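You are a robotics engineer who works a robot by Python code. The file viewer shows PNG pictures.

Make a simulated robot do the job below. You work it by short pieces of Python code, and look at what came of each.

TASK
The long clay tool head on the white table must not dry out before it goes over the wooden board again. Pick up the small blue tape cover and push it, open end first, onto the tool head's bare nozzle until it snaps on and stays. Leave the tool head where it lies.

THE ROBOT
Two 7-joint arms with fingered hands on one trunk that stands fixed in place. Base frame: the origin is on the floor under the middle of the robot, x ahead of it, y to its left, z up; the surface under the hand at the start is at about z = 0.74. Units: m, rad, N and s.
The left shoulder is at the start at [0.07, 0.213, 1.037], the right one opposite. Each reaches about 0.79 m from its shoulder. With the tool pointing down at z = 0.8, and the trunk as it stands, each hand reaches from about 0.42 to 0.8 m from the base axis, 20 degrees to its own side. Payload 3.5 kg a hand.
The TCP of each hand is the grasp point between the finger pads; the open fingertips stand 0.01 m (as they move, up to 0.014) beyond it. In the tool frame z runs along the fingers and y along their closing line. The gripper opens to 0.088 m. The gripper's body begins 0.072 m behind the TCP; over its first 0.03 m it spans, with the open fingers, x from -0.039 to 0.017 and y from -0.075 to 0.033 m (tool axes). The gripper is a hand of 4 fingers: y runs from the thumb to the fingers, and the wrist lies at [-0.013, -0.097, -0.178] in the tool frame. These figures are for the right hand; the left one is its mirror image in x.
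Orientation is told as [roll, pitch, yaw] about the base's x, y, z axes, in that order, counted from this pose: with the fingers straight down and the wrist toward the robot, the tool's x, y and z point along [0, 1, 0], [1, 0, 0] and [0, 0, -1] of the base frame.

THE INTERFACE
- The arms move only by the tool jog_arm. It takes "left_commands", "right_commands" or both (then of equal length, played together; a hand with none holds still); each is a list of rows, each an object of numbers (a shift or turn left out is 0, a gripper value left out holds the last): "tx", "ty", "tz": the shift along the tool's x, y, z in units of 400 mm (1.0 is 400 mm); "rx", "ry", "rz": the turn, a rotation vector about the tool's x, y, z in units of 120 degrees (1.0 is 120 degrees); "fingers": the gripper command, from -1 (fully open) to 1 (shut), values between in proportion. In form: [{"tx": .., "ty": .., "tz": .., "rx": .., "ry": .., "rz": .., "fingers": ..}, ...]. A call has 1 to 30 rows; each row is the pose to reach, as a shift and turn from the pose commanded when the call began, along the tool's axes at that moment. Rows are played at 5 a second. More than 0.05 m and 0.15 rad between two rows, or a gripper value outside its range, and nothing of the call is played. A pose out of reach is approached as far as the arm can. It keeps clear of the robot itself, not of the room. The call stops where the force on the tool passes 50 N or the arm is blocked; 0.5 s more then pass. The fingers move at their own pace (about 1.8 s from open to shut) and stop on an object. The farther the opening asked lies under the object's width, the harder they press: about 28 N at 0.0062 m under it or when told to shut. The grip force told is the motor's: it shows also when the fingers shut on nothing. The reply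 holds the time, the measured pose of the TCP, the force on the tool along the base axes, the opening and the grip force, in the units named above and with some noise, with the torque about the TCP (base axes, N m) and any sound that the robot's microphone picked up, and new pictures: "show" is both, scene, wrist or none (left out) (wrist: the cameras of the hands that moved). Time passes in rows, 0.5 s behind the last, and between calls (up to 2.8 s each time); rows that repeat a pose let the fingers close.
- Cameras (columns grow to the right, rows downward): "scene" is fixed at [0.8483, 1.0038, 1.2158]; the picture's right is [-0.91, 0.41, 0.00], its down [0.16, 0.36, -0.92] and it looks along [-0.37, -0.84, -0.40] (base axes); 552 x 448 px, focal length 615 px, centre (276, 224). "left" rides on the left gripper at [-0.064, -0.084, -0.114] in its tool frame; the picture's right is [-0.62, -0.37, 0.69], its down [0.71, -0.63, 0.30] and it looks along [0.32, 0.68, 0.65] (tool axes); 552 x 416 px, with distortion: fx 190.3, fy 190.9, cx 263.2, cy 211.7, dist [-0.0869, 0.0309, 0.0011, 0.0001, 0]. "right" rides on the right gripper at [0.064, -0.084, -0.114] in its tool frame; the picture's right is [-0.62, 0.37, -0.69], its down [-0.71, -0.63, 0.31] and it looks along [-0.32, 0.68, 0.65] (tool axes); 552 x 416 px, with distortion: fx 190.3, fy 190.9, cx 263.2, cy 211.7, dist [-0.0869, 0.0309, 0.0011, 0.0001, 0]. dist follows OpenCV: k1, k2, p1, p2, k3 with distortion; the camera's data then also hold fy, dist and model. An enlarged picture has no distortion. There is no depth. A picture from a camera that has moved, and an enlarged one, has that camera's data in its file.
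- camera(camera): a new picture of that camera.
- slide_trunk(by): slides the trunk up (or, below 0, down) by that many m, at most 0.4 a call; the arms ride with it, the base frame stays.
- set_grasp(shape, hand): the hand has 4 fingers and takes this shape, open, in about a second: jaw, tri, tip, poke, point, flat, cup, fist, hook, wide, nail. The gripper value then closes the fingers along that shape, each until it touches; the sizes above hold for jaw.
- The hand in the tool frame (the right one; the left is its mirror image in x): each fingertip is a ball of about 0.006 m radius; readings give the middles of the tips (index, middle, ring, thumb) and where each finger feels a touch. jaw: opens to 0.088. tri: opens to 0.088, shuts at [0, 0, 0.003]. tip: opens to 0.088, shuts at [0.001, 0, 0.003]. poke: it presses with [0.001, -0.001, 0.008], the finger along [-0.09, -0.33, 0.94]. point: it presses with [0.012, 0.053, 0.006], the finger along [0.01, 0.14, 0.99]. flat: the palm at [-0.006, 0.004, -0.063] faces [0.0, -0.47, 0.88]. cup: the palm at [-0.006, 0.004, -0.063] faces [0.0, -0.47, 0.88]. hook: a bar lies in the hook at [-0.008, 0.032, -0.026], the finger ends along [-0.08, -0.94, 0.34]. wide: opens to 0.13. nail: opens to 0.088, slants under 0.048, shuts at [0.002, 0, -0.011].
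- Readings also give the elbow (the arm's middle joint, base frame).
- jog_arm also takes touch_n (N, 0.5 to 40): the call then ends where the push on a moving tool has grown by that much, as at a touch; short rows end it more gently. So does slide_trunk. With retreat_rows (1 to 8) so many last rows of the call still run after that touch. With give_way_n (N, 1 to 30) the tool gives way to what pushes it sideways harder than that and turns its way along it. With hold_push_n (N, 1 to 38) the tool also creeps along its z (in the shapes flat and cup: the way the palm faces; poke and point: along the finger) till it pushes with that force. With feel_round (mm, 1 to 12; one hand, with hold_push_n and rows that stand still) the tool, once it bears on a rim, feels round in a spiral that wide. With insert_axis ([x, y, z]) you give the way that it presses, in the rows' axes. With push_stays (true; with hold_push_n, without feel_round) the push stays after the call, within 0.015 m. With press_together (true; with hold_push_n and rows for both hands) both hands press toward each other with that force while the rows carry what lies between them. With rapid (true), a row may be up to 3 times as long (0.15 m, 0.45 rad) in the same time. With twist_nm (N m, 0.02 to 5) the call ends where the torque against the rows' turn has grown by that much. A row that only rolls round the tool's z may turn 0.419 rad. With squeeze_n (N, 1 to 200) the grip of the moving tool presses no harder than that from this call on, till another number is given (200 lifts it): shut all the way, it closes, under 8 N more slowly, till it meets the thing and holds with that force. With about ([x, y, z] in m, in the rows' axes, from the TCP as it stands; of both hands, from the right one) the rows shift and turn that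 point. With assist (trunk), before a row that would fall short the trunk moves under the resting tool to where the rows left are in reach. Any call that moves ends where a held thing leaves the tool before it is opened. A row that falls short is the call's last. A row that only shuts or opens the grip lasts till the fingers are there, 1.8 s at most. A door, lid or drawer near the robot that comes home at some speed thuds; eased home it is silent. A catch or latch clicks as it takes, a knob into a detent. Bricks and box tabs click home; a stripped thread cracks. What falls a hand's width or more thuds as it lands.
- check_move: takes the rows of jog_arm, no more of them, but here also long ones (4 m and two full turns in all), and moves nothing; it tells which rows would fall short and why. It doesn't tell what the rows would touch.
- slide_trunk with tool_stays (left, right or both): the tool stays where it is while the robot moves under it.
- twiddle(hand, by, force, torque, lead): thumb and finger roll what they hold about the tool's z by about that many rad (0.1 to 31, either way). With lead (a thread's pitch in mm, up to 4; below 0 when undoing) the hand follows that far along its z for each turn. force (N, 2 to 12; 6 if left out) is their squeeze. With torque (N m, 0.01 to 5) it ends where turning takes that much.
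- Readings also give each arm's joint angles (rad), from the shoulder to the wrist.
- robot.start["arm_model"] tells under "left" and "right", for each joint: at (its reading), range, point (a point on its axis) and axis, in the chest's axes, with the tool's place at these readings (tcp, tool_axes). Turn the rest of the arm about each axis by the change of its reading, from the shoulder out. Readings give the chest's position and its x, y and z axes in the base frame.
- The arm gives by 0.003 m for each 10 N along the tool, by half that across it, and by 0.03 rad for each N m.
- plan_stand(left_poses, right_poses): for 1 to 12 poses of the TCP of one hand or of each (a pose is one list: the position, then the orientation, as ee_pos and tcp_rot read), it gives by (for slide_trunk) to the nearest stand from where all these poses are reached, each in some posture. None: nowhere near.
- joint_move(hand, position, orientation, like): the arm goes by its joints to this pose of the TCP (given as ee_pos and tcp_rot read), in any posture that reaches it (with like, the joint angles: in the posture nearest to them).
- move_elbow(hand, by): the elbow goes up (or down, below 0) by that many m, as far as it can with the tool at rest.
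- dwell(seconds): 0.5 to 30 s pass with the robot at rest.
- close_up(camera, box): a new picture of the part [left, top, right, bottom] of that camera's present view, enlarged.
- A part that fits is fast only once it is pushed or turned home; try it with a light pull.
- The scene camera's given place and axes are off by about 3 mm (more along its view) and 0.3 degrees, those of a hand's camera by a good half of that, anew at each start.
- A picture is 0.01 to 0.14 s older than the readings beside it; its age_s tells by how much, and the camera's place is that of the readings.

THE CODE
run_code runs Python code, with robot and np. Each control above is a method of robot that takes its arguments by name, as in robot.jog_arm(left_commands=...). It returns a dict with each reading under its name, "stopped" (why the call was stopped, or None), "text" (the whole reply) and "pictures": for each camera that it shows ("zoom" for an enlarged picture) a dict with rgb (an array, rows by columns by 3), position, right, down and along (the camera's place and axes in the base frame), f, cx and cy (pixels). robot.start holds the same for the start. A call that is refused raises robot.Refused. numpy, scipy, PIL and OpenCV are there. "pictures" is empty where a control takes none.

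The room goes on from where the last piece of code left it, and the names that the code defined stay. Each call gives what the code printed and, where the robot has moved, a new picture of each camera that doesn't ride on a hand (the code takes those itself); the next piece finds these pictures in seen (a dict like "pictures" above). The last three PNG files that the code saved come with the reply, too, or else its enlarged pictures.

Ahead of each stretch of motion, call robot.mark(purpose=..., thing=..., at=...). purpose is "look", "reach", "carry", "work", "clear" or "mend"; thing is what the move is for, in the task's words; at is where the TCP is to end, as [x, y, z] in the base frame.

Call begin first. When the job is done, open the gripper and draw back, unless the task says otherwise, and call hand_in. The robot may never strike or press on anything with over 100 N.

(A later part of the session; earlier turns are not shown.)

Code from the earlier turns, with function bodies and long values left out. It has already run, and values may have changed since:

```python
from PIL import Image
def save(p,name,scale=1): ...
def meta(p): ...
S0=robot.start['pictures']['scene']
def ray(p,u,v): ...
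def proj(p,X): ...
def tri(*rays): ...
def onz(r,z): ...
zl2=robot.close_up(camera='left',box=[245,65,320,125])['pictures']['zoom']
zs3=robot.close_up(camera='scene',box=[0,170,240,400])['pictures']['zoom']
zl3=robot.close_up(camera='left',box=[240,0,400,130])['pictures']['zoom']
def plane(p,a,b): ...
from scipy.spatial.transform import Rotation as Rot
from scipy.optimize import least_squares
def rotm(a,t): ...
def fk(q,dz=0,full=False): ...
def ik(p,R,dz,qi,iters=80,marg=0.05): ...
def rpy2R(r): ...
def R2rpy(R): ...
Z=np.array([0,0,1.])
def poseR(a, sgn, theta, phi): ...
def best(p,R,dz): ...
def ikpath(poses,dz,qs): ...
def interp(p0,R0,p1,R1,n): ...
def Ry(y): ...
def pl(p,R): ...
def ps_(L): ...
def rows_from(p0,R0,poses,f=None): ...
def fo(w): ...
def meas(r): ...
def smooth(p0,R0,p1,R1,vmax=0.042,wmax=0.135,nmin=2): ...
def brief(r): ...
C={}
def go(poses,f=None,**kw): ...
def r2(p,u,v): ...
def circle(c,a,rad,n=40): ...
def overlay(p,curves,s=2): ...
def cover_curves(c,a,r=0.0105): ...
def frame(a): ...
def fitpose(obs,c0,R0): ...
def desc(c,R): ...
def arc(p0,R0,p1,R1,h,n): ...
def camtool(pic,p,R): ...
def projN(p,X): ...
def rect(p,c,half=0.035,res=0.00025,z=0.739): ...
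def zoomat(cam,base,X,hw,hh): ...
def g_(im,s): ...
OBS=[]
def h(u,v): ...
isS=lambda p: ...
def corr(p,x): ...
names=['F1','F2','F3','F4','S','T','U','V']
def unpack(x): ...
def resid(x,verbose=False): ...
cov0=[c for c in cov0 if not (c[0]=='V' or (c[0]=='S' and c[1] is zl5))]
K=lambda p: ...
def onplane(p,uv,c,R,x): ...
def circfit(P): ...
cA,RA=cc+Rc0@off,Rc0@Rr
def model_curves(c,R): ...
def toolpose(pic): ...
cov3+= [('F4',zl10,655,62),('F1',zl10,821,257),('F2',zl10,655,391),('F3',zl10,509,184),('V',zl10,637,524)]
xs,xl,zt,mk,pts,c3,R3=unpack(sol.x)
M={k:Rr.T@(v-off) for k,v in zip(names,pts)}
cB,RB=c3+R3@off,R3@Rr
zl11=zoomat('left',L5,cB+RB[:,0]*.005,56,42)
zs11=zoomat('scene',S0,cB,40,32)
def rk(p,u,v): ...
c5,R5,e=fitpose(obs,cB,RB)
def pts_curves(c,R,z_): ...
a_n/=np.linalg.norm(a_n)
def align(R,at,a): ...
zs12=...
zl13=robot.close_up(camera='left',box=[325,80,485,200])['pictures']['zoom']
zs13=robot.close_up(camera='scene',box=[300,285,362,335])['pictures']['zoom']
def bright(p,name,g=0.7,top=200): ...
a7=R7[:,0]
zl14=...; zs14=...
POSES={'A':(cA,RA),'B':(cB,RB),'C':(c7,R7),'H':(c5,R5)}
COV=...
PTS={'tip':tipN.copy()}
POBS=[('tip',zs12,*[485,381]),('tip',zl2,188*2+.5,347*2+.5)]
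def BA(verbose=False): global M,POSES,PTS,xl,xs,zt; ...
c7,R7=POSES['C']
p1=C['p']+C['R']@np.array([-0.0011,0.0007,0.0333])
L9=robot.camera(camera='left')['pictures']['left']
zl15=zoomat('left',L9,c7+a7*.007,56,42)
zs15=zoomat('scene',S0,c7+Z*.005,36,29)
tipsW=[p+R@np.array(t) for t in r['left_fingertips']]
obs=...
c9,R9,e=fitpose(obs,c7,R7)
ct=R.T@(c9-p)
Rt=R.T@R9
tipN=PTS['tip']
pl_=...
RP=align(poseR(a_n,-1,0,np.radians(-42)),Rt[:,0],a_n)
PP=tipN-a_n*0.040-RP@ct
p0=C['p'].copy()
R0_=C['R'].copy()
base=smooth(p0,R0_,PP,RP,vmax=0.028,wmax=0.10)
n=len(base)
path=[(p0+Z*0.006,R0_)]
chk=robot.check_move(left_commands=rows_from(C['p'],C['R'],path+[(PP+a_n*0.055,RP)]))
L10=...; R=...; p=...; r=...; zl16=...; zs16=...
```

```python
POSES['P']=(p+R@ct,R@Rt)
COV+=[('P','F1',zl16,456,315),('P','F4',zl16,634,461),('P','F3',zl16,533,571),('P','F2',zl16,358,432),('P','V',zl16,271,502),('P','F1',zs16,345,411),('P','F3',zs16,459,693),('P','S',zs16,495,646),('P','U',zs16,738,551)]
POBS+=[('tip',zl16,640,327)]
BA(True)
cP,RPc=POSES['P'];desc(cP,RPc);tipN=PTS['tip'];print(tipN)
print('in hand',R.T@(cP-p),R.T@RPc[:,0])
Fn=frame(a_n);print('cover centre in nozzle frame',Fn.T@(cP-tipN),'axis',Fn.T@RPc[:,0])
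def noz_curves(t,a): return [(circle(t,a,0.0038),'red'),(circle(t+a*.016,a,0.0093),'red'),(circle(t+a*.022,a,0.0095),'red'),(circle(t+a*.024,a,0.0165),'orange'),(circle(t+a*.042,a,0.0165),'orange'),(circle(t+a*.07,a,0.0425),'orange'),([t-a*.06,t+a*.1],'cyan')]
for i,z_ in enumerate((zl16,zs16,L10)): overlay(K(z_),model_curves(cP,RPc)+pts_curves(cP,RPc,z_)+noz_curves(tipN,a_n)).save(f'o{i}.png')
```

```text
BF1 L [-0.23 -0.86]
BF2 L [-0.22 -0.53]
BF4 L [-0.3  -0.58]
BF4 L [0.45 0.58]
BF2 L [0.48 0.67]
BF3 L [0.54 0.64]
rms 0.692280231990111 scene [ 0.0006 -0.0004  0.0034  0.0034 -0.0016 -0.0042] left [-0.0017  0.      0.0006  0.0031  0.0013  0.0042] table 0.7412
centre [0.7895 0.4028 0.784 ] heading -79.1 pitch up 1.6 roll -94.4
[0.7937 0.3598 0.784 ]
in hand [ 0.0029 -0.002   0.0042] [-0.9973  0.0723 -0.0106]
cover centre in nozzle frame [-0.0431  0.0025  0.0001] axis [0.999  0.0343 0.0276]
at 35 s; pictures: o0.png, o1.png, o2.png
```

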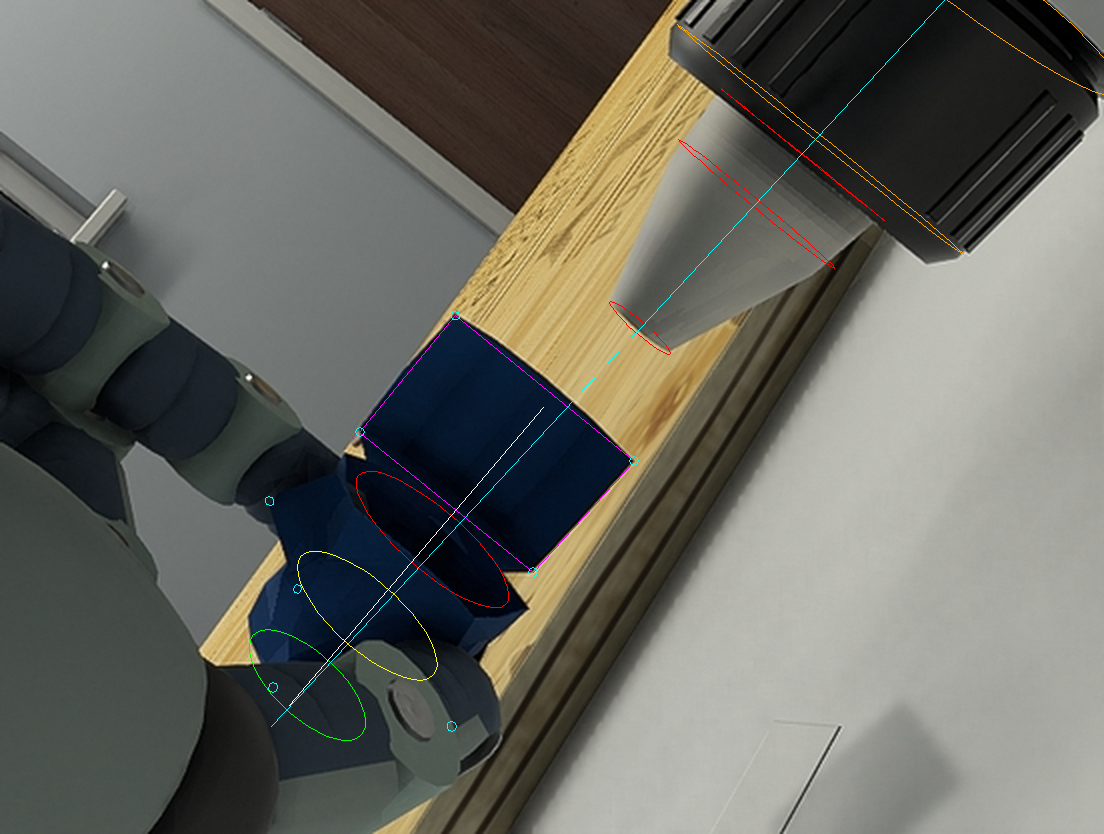

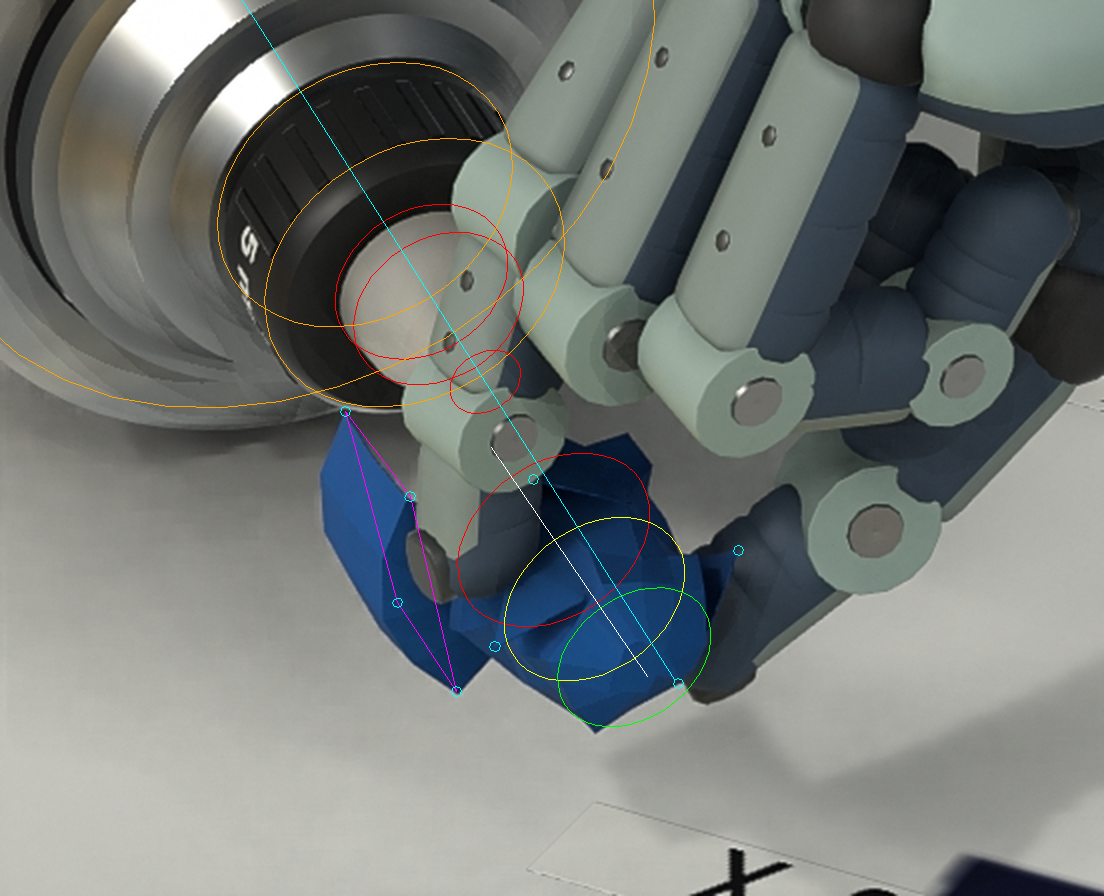

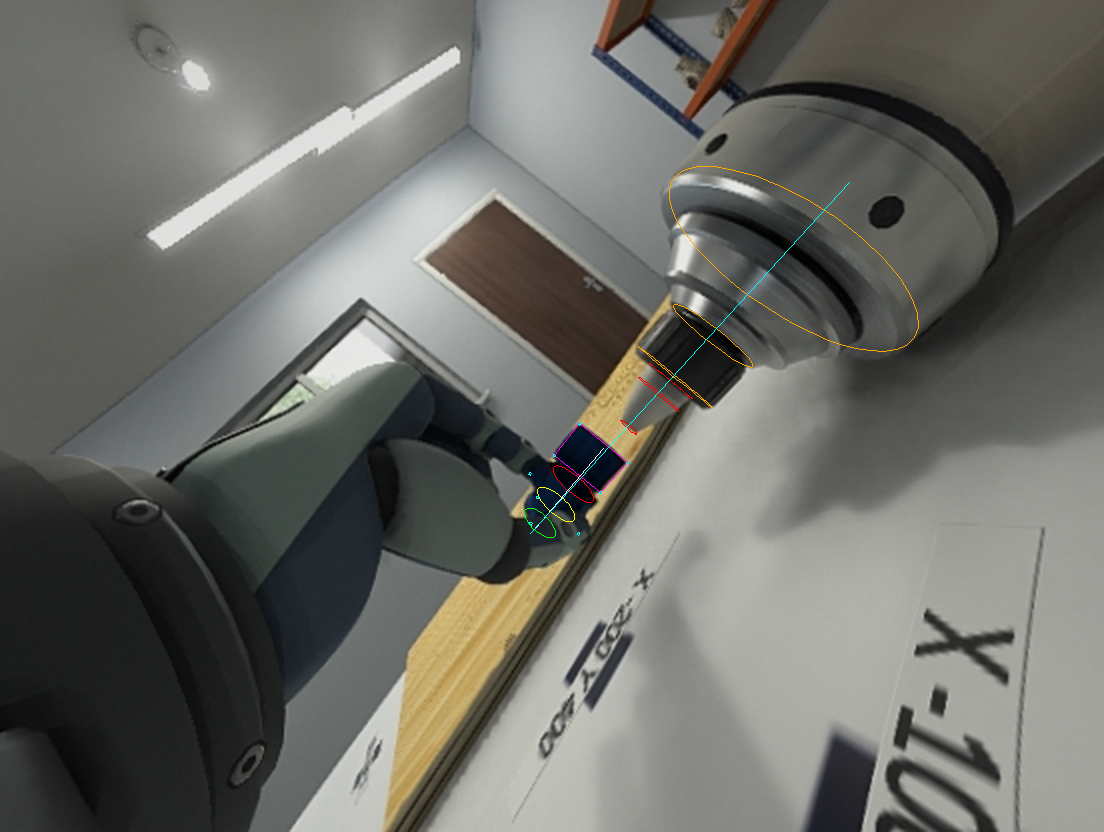

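```python
a_n=np.array([0.1553,-0.9879,0.004]);a_n/=np.linalg.norm(a_n);Fn=frame(a_n)
def target(p,R,c,a,s,dy=0.0003,dz=0.0):
    # commanded pose that puts the cover's centre at s along the nozzle axis, aligned
    Rn=align(R,R.T@a,a_n);pn=tipN+Fn@np.array([s,dy,dz])-Rn@(R.T@(c-p))
    return C['p']+(pn-p),Rn@R.T@C['R']
pa,Ra=target(p,R,cP,RPc[:,0],-0.012)
path=[]
for s_,k in ((0.12,0.3),(0.33,0.7),(0.58,1),(0.8,1),(0.94,1),(1,1)):
    d_=pa-C['p'];ax_=a_n*(d_@a_n)
    path.append((C['p']+ax_*s_+(d_-ax_)*k,Rot.from_rotvec(Rot.from_matrix(Ra@C['R'].T).as_rotvec()*k).as_matrix()@C['R']))
robot.mark(purpose='work',thing='blue tape cover onto the nozzle',at=[float(v) for v in pa+a_n*0.021])
r=go(path,touch_n=4,show='wrist');brief(r)
L11=robot.camera(camera='left')['pictures']['left']
p_prev,R_prev=p,R
p,R=toolpose(L11);print(p,R2rpy(R))
cQ,RQ=p+R@R_prev.T@(cP-p_prev),R@R_prev.T@RPc
print('predicted',Fn.T@(cQ-tipN),Fn.T@RQ[:,0])
zl17=zoomat('left',L11,tipN+a_n*0.002,60,45);zs17=zoomat('scene',S0,tipN,42,34)
bright(zl17,'zl17.png');bright(zs17,'zs17.png')
overlay(K(zl17),model_curves(cQ,RQ)+pts_curves(cQ,RQ,zl17)+noz_curves(tipN,a_n)).save('o0.png')
```

```text
stopped None
clock 37.3
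left_ee_pos [0.7923, 0.3682, 0.7886]
left_tcp_rot [0.061, -0.726, 0.061]
left_force [-0.2, 0.0, -1.1]
left_wrist_torque [-0.02, -0.02, -0.02]
left_opening 0.0154
left_grip_force 4.8
left_fingertips [[0.0, 0.0134, 0.0028], [0.0066, -0.0025, -0.0484], [0.0211, -0.0043, -0.0538], [0.0001, -0.0158, 0.003]]
left_joint angles [1.855, 0.087, -0.496, 0.922, -0.216, 0.471, 0.279]
left_touch: [[0.0009, 0.0086, 0.0022], -, -, [-0.0012, -0.0103, 0.0038]]|left joints allow a turn about the tool's z of: [0.524, -1.047]|chest position: [0.0036, 0.0024, 0.9358]
[0.7903 0.3684 0.7878] [ 0.0616 -0.7252  0.0625]
predicted [-0.0122 -0.0005 -0.0005] [ 1.     -0.0055  0.006 ]
at 37 s; pictures: scene, zl17.png, zs17.png, o0.png
```

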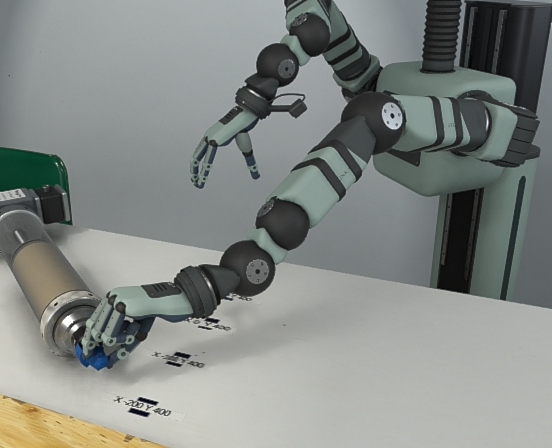

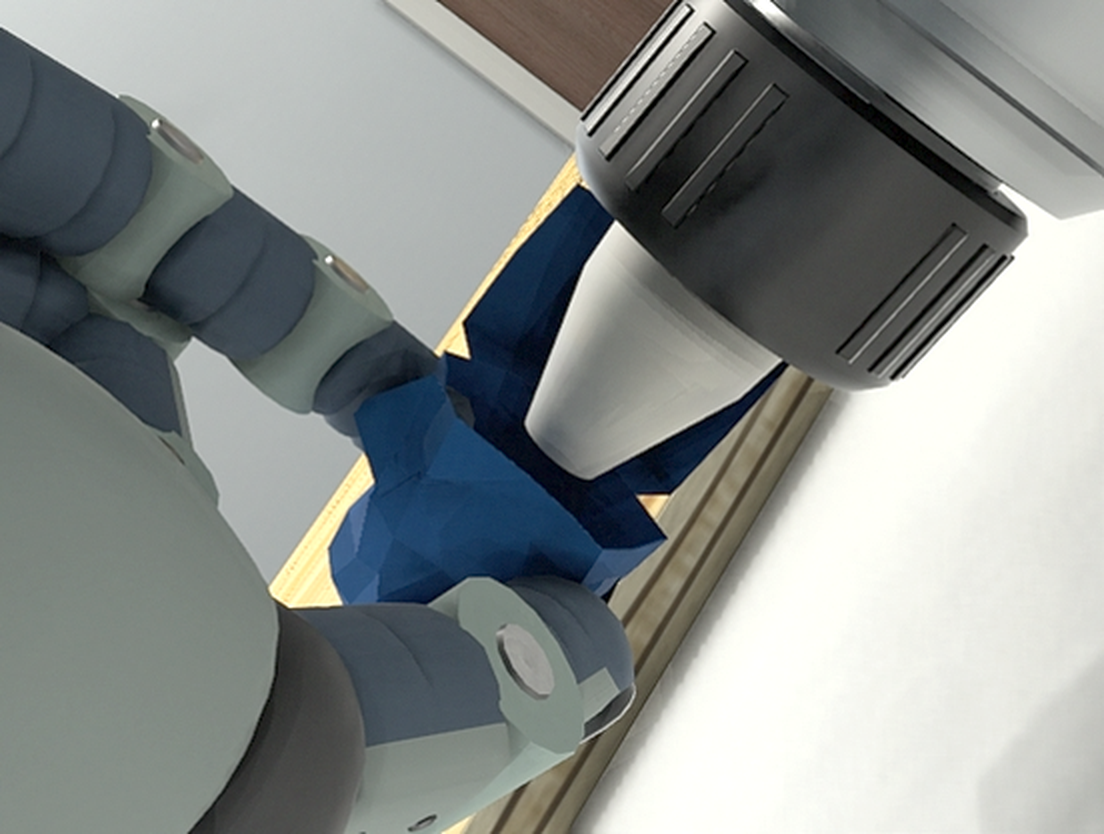

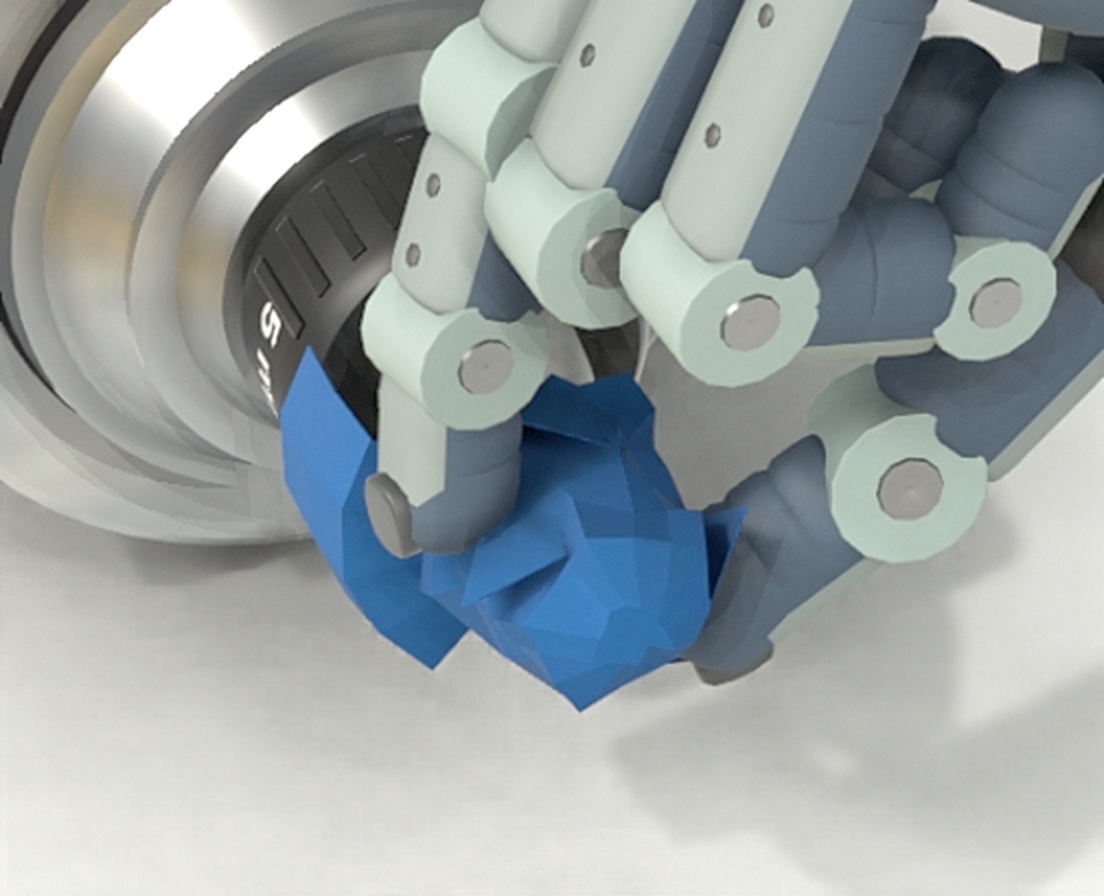

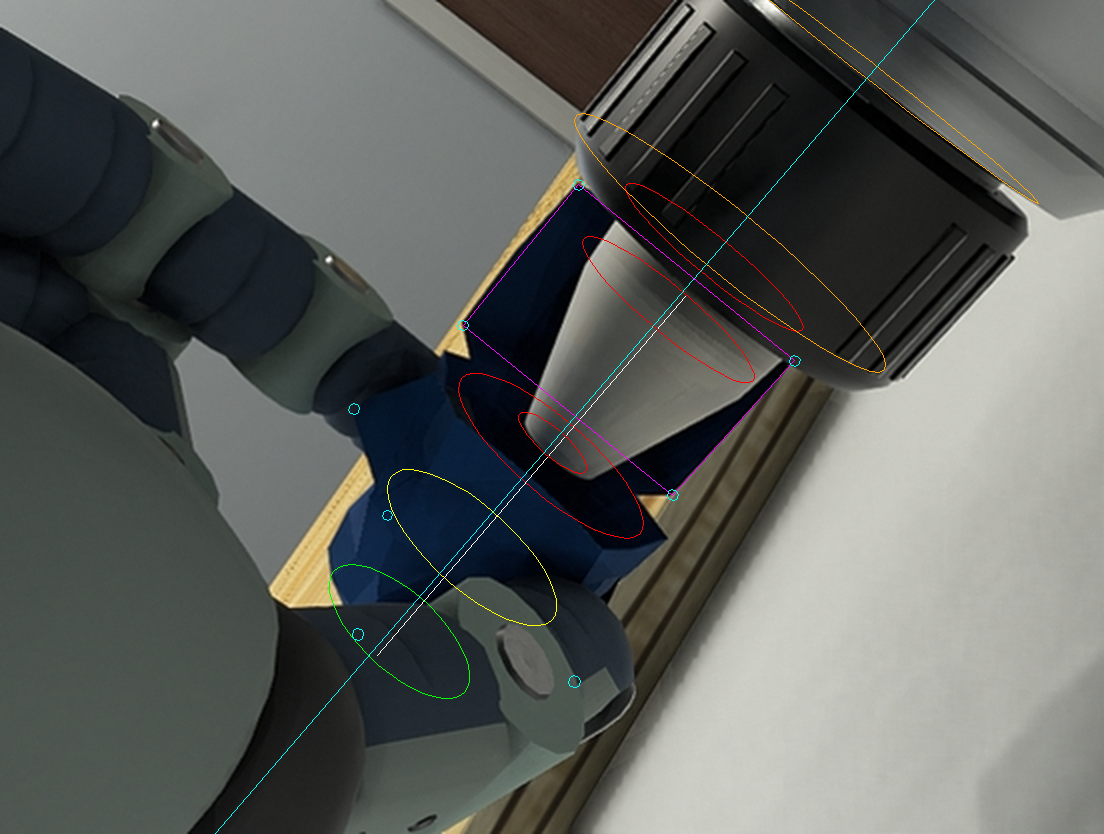

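```python
obs=[('F1',rk(zs17,309,346)),('F3',rk(zs17,433,668)),('S',rk(zs17,463,606)),('U',rk(zs17,745,506)),('F1',rk(zl17,580,184)),('F2',rk(zl17,463,322)),('F3',rk(zl17,671,494)),('V',rk(zl17,356,408))]
c_,R_,e=fitpose(obs,cQ,RQ);print(e)
t_,e2=tri(rk(zs12,485,381),rk(zl17,556,453));print(t_,e2)
rel=Fn.T@(c_-t_);print(rel,Fn.T@R_[:,0])
corr_=Fn@np.array([0,0.0003-rel[1],-rel[2]]);print(corr_)
assert np.linalg.norm(corr_)<0.002
p0=C['p'].copy()
ss=[0.001,0.003,0.006,0.009,0.0115,0.0135,0.015,0.0162,0.0174,0.0186,0.0196,0.0206,0.0216,0.0226,0.0236]
path=[(p0+corr_*min(1,(i+1)/2)+a_n*s_,C['R']) for i,s_ in enumerate(ss)]
r=go(path,touch_n=5,show='wrist');brief(r)
L12=robot.camera(camera='left')['pictures']['left']
p_prev,R_prev=p,R
p,R=toolpose(L12);print(p,R2rpy(R))
cQ,RQ=p+R@R_prev.T@(c_-p_prev),R@R_prev.T@R_
print('predicted',Fn.T@(cQ-t_),Fn.T@RQ[:,0])
zl18=zoomat('left',L12,tipN+a_n*0.015,60,45);zs18=zoomat('scene',S0,tipN,42,34)
bright(zl18,'zl18.png');bright(zs18,'zs18.png')
overlay(K(zl18),model_curves(cQ,RQ)+pts_curves(cQ,RQ,zl18)+noz_curves(t_,a_n)).save('o0.png')
```

```text
[0.0002 0.0003 0.0003 0.0004 0.0002 0.0001 0.0003 0.0005]
[0.7935 0.3599 0.7836] [0.0005342677442274442, 0.0005342677442274907]
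[-0.0121  0.001   0.0001] [ 1.     -0.0055 -0.0001]
[-0.0007 -0.0001 -0.0001]
stopped None
clock 40.4
left_ee_pos [0.7932, 0.3461, 0.7885]
left_tcp_rot [0.061, -0.726, 0.061]
left_force [-0.8, 0.4, -0.2]
left_wrist_torque [0.03, 0.0, 0.0]
left_opening 0.0154
left_grip_force 5.2
left_fingertips [[0.0, 0.0134, 0.0028], [0.0066, -0.0025, -0.0484], [0.0211, -0.0043, -0.0538], [0.0001, -0.0158, 0.003]]
left_joint angles [1.869, 0.044, -0.464, 0.956, -0.166, 0.473, 0.286]
left_touch: [[0.0009, 0.0083, 0.0045], -, -, [0.0004, -0.0116, 0.0026]]|left joints allow a turn about the tool's z of: [0.524, -1.047]|chest position: [0.0035, 0.0023, 0.9358]|heard: snap
[0.7942 0.346  0.7877] [ 0.0626 -0.7265  0.0619]
predicted [ 0.0107  0.0013 -0.0001] [ 1.     -0.0055 -0.0007]
at 40 s; pictures: scene, zl18.png, zs18.png, o0.png
```

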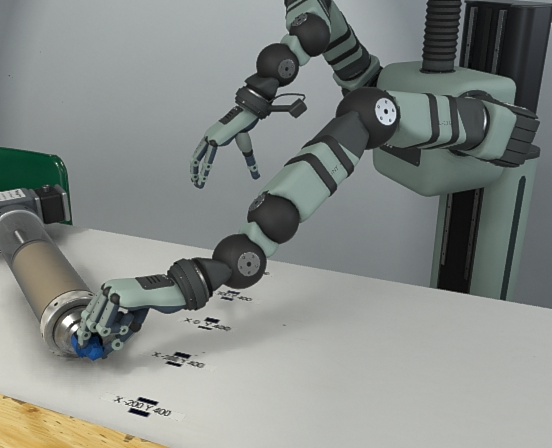

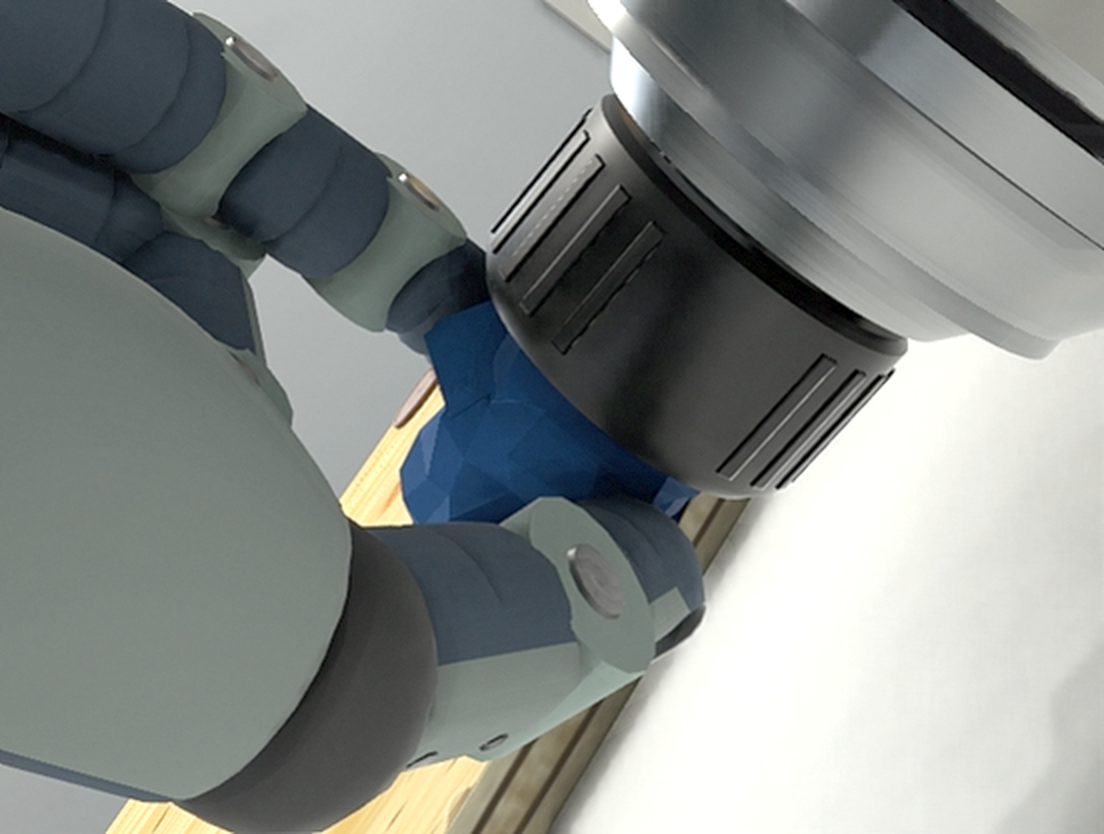

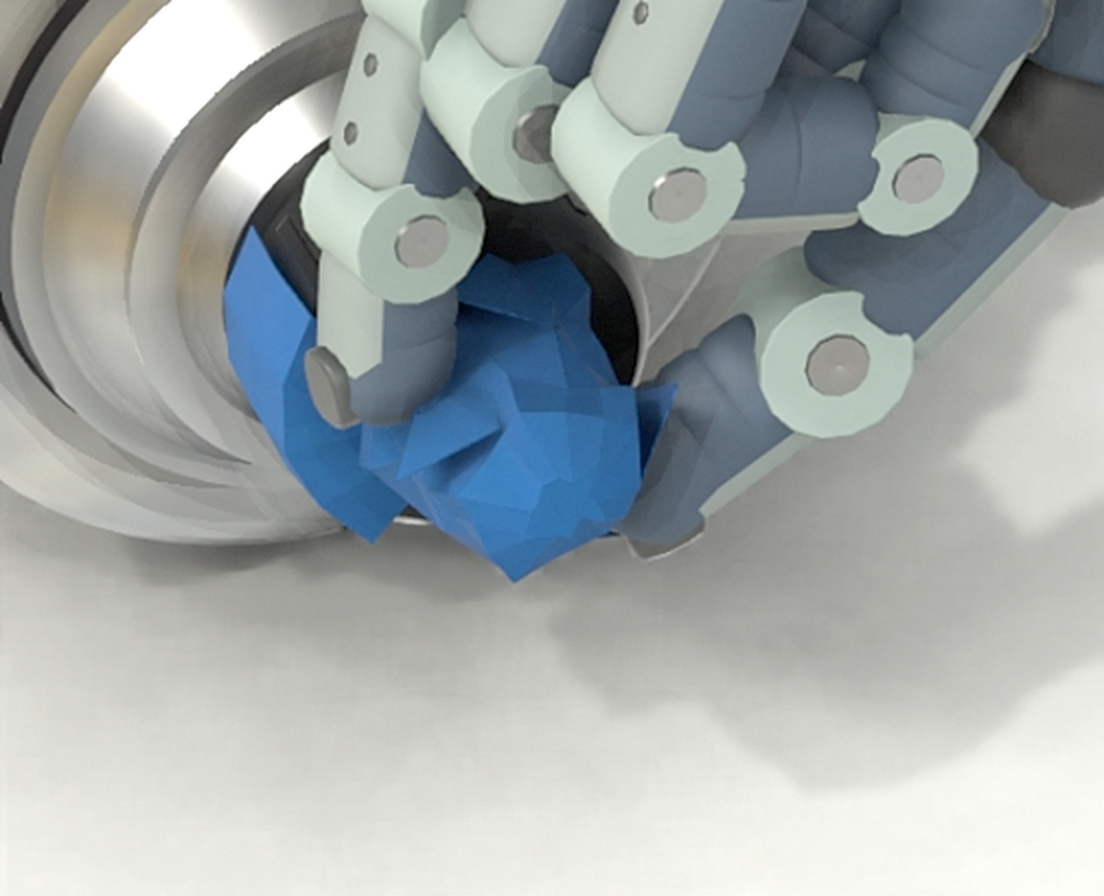

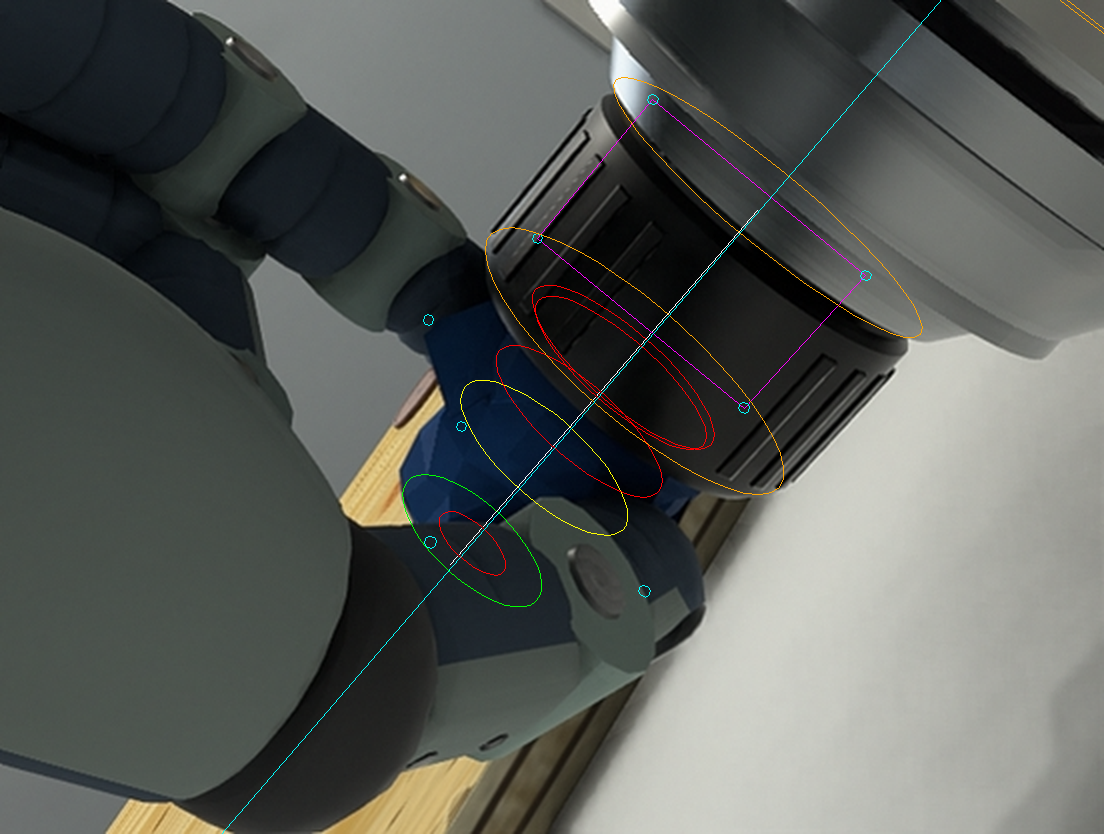

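```python
obs=[('F1',rk(zs18,250,225)),('F3',rk(zs18,373,542)),('S',rk(zs18,399,476)),('U',rk(zs18,679,384)),('V',rk(zl18,425,336))]
cS,RS,e=fitpose(obs,cQ,RQ);print(e);print(Fn.T@(cS-t_),Fn.T@RS[:,0]);desc(cS,RS)
# nut face along the axis, from the side view zl16
for uv in ((716,97),(873,223)):
    o,d_=rk(zl16,*uv)
    A=np.c_[a_n,-d_,np.cross(a_n,d_)/np.linalg.norm(np.cross(a_n,d_))];print(np.linalg.solve(A,o-t_))
overlay(K(zs18),model_curves(cS,RS)+pts_curves(cS,RS,zs18)+noz_curves(t_,a_n)).save('o0.png')
R2_=robot.camera(camera='right')['pictures']['right'];zr5=zoomat('right',R2_,tipN+a_n*.01,32,24);save(zr5,'zr5.png',2)
```

```text
[0.0002 0.0002 0.0003 0.0001 0.0004]
[ 0.0103 -0.0002 -0.0003] [ 0.9999 -0.0022  0.0101]
centre [0.7949 0.3497 0.7833] heading -81.2 pitch up 0.8 roll -94.4
[0.0213 0.1415 0.0097]
[ 0.0214  0.1416 -0.0086]
at 40 s; pictures: o0.png, zr5.png
```

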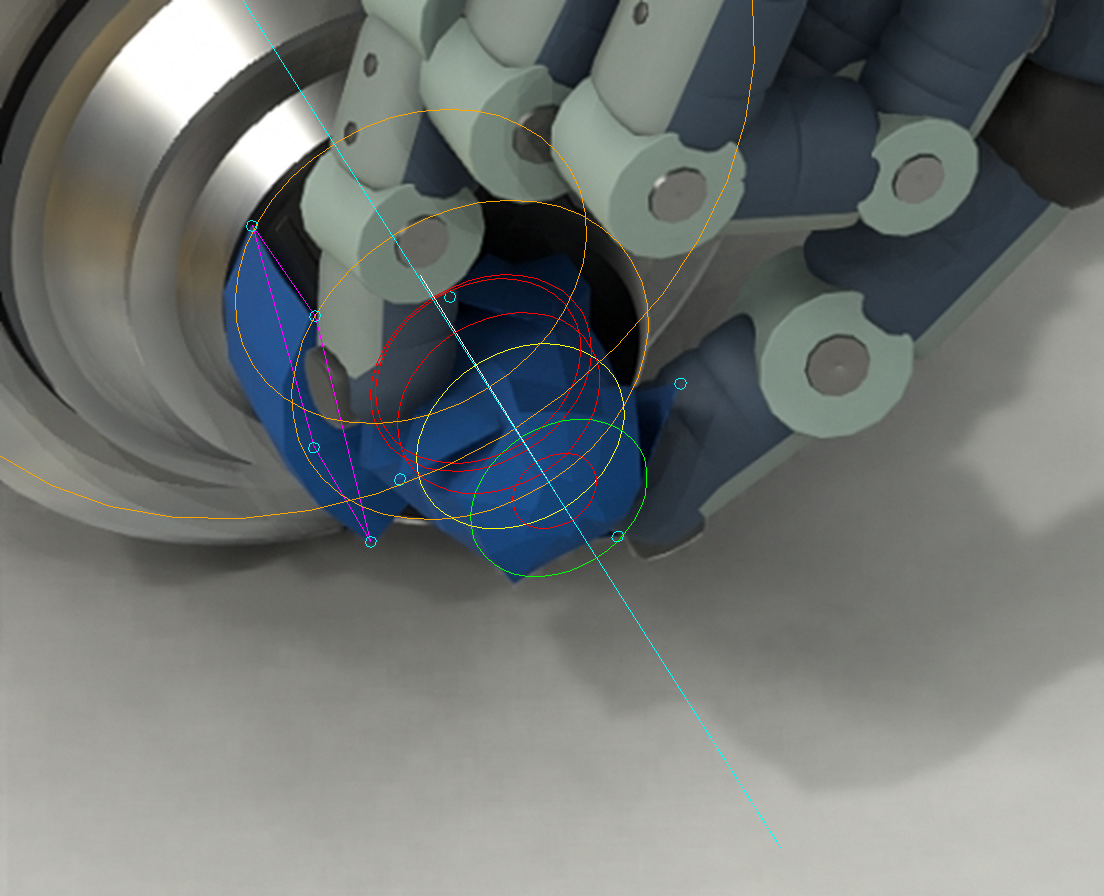

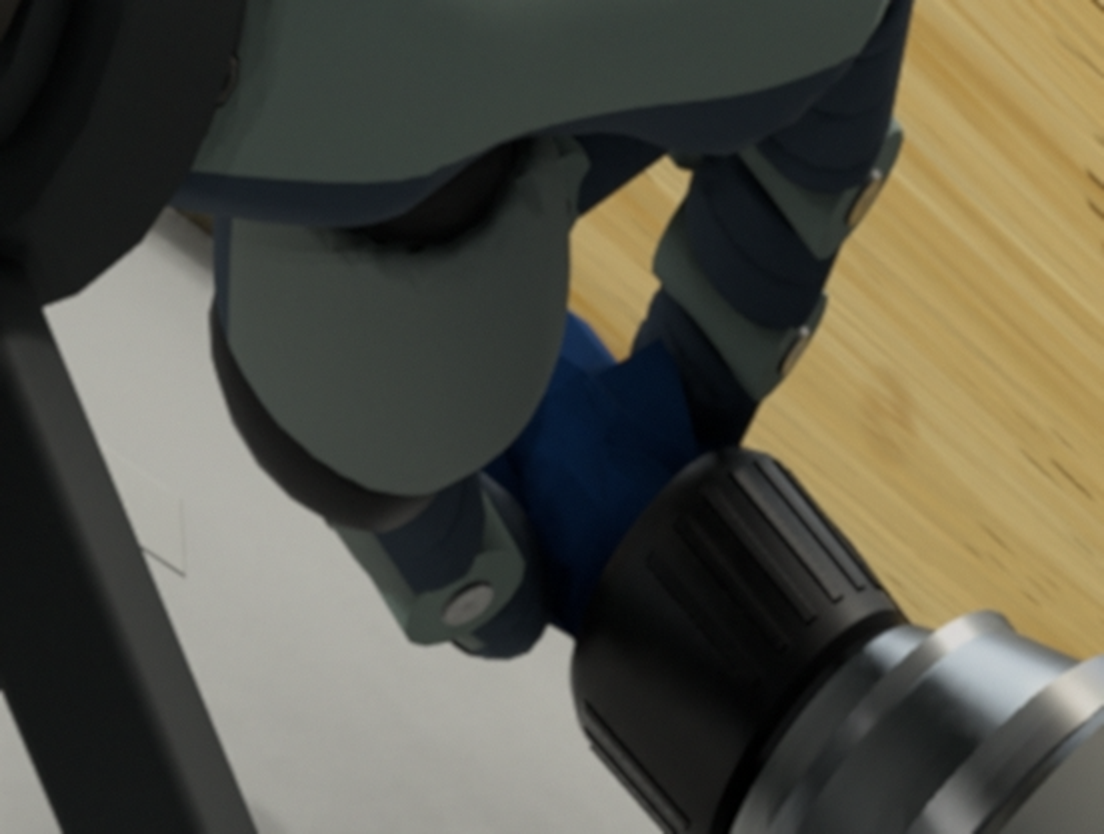

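```python
p0=C['p'].copy();R0_=C['R'].copy()
pe=p0-R0_[:,2]*0.115-a_n*0.05+Z*0.01
path=[(p0,R0_)]+smooth(p0,R0_,pe,R0_,vmax=0.03)
f=[fo(0.046)]*3+[fo(0.06)]+[-1.0]*(len(path)-4)
robot.mark(purpose='clear',thing='blue tape cover',at=[float(v) for v in pe])
r=go(path,f,show='wrist');brief(r)
L13=robot.camera(camera='left')['pictures']['left']
zs19=zoomat('scene',S0,tipN,42,34);zl19=zoomat('left',L13,tipN+a_n*.012,40,30)
bright(zs19,'zs19.png');bright(zl19,'zl19.png')
S9=robot.camera(camera='scene')['pictures']['scene']
a=np.asarray(S0['rgb']).astype(float)[170:400,0:130];b=np.asarray(S9['rgb']).astype(float)[170:400,0:130]
Image.fromarray(np.hstack([a,b,np.clip(np.abs(a-b)*3,0,255)]).astype(np.uint8)).resize((1170,690)).save('diff.png')
```

```text
stopped None
clock 43.9
left_ee_pos [0.7072, 0.3819, 0.8822]
left_tcp_rot [0.061, -0.726, 0.061]
left_force [0.3, 0.1, 1.2]
left_wrist_torque [-0.01, -0.01, 0.01]
left_opening 0.0825
left_grip_force 0.0
left_fingertips [[0.0005, 0.049, 0.0027], [0.0075, -0.0036, -0.0395], [0.0207, -0.0058, -0.0471], [-0.0001, -0.05, 0.0017]]
left_joint angles [2.239, -0.024, -0.67, 1.461, -0.468, 0.6, 0.162]
left joints allow a turn about the tool's z of: [1.047, -2.269]|chest position: [0.0027, 0.001, 0.9378]
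at 44 s; pictures: scene, zs19.png, zl19.png, diff.png
```

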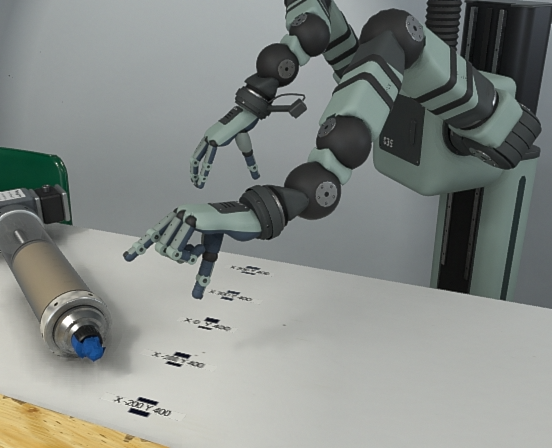

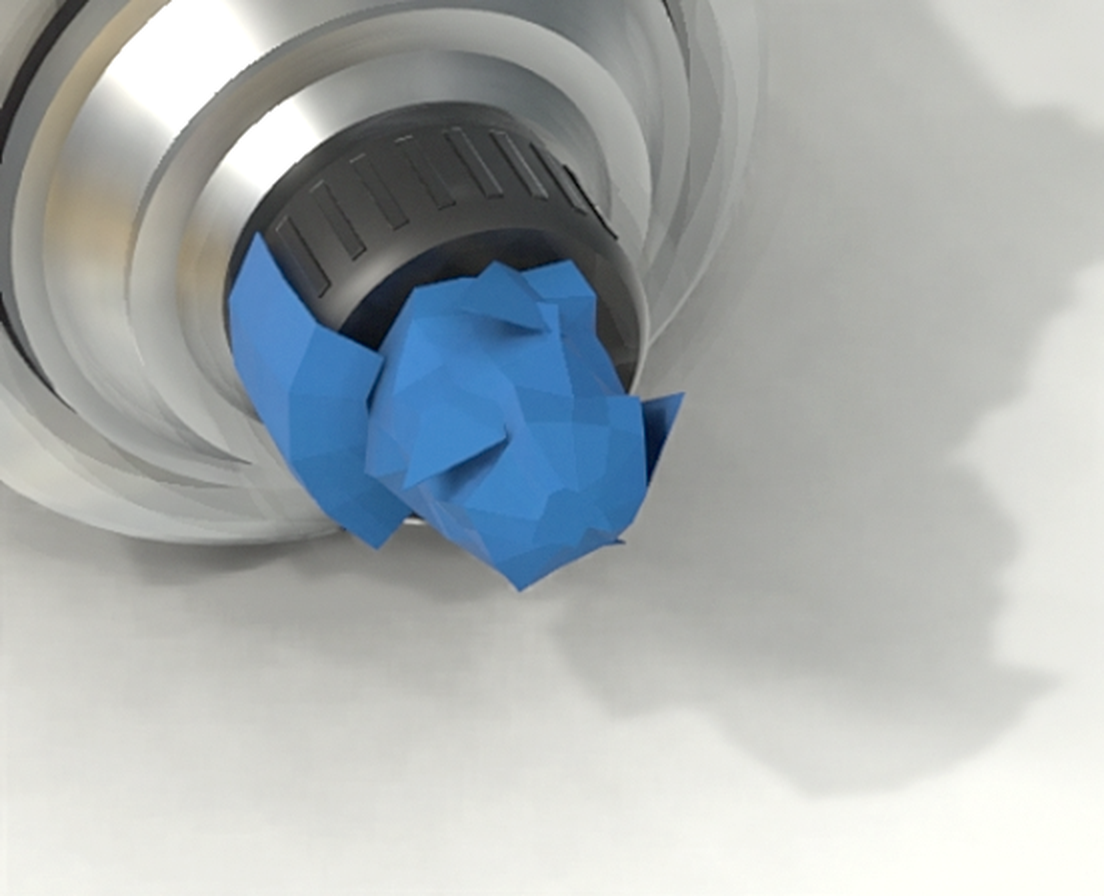

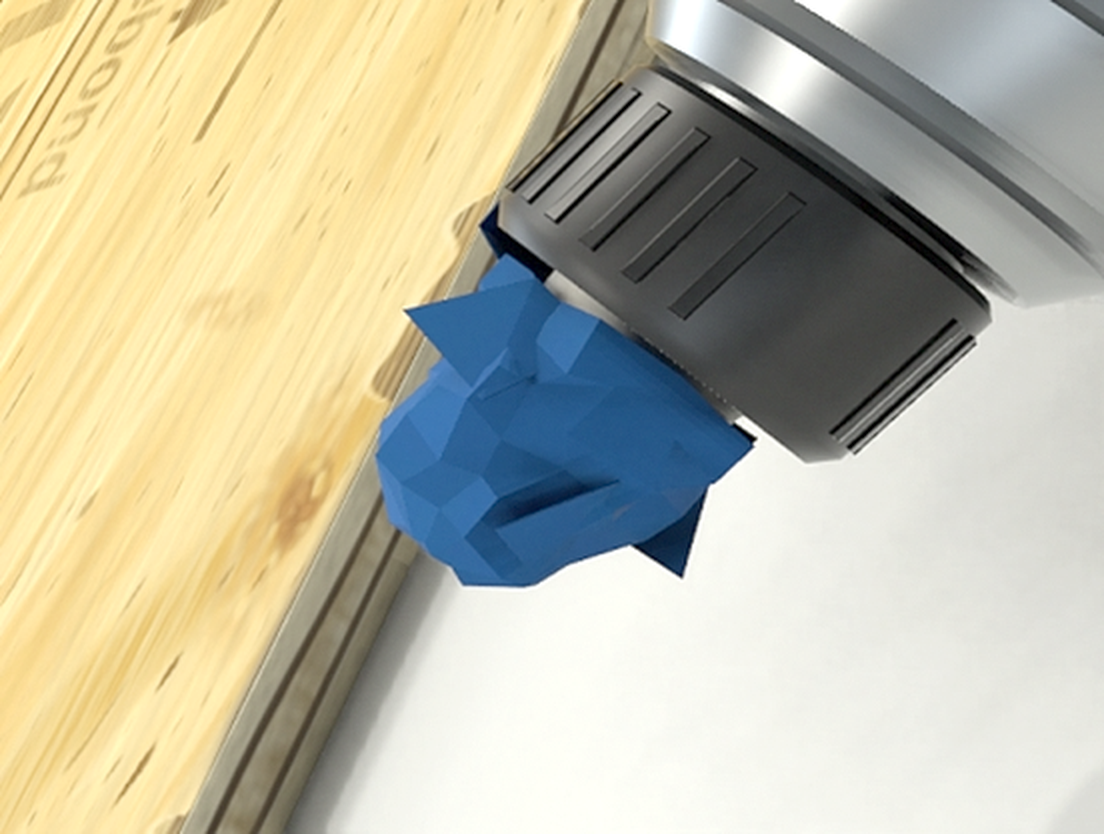

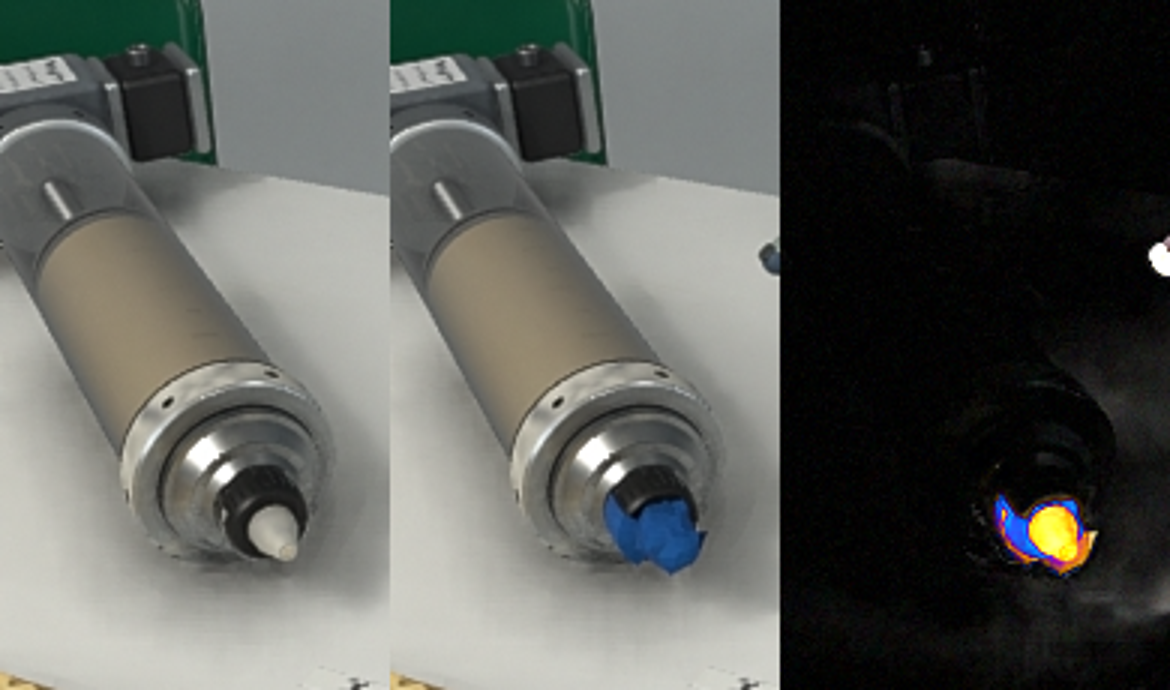

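```python
obs=[('F1',rk(zs19,257,232)),('F3',rk(zs19,377,549)),('S',rk(zs19,405,486)),('U',rk(zs19,684,392)),('V',rk(zs19,497,261)),('T',rk(zs19,626,542)),('V',rk(zl19,404,310)),('T',rk(zl19,682,577)),('U',rk(zl19,494,526))]
cE,RE,e=fitpose(obs,cS,RS);print(e);print(Fn.T@(cE-t_),Fn.T@RE[:,0]);desc(cE,RE)
r=robot.dwell(seconds=4);print([l for l in r['text'].split('\n') if 'heard' in l or 'clock' in l])
zs20=zoomat('scene',S0,tipN,42,34);zl20=zoomat('left',L13,tipN+a_n*.012,40,30)
def bluec(p):
    im=np.asarray(p['rgb']).astype(float);m=(im[...,2]>im[...,0]*1.8+12);y,x=np.nonzero(m);return m.sum(),x.mean().round(2),y.mean().round(2)
print(bluec(zs19),bluec(zs20));print(bluec(zl19),bluec(zl20))
bright(zl20,'zl20.png');bright(zs20,'zs20.png')
```

```text
[0.0007 0.0005 0.0017 0.0013 0.0035 0.0002 0.0002 0.0006 0.0007]
[ 0.009  -0.0009  0.0003] [ 0.9996  0.0216 -0.0191]
centre [0.794  0.3509 0.784 ] heading -79.8 pitch up -0.9 roll -91.4
['clock: 47.9']
(np.int64(23871), np.float64(227.41), np.float64(205.4)) (np.int64(23877), np.float64(227.43), np.float64(205.4))
(np.int64(19524), np.float64(272.59), np.float64(218.94)) (np.int64(19485), np.float64(270.86), np.float64(219.79))
at 48 s; pictures: scene, zl20.png, zs20.png
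```

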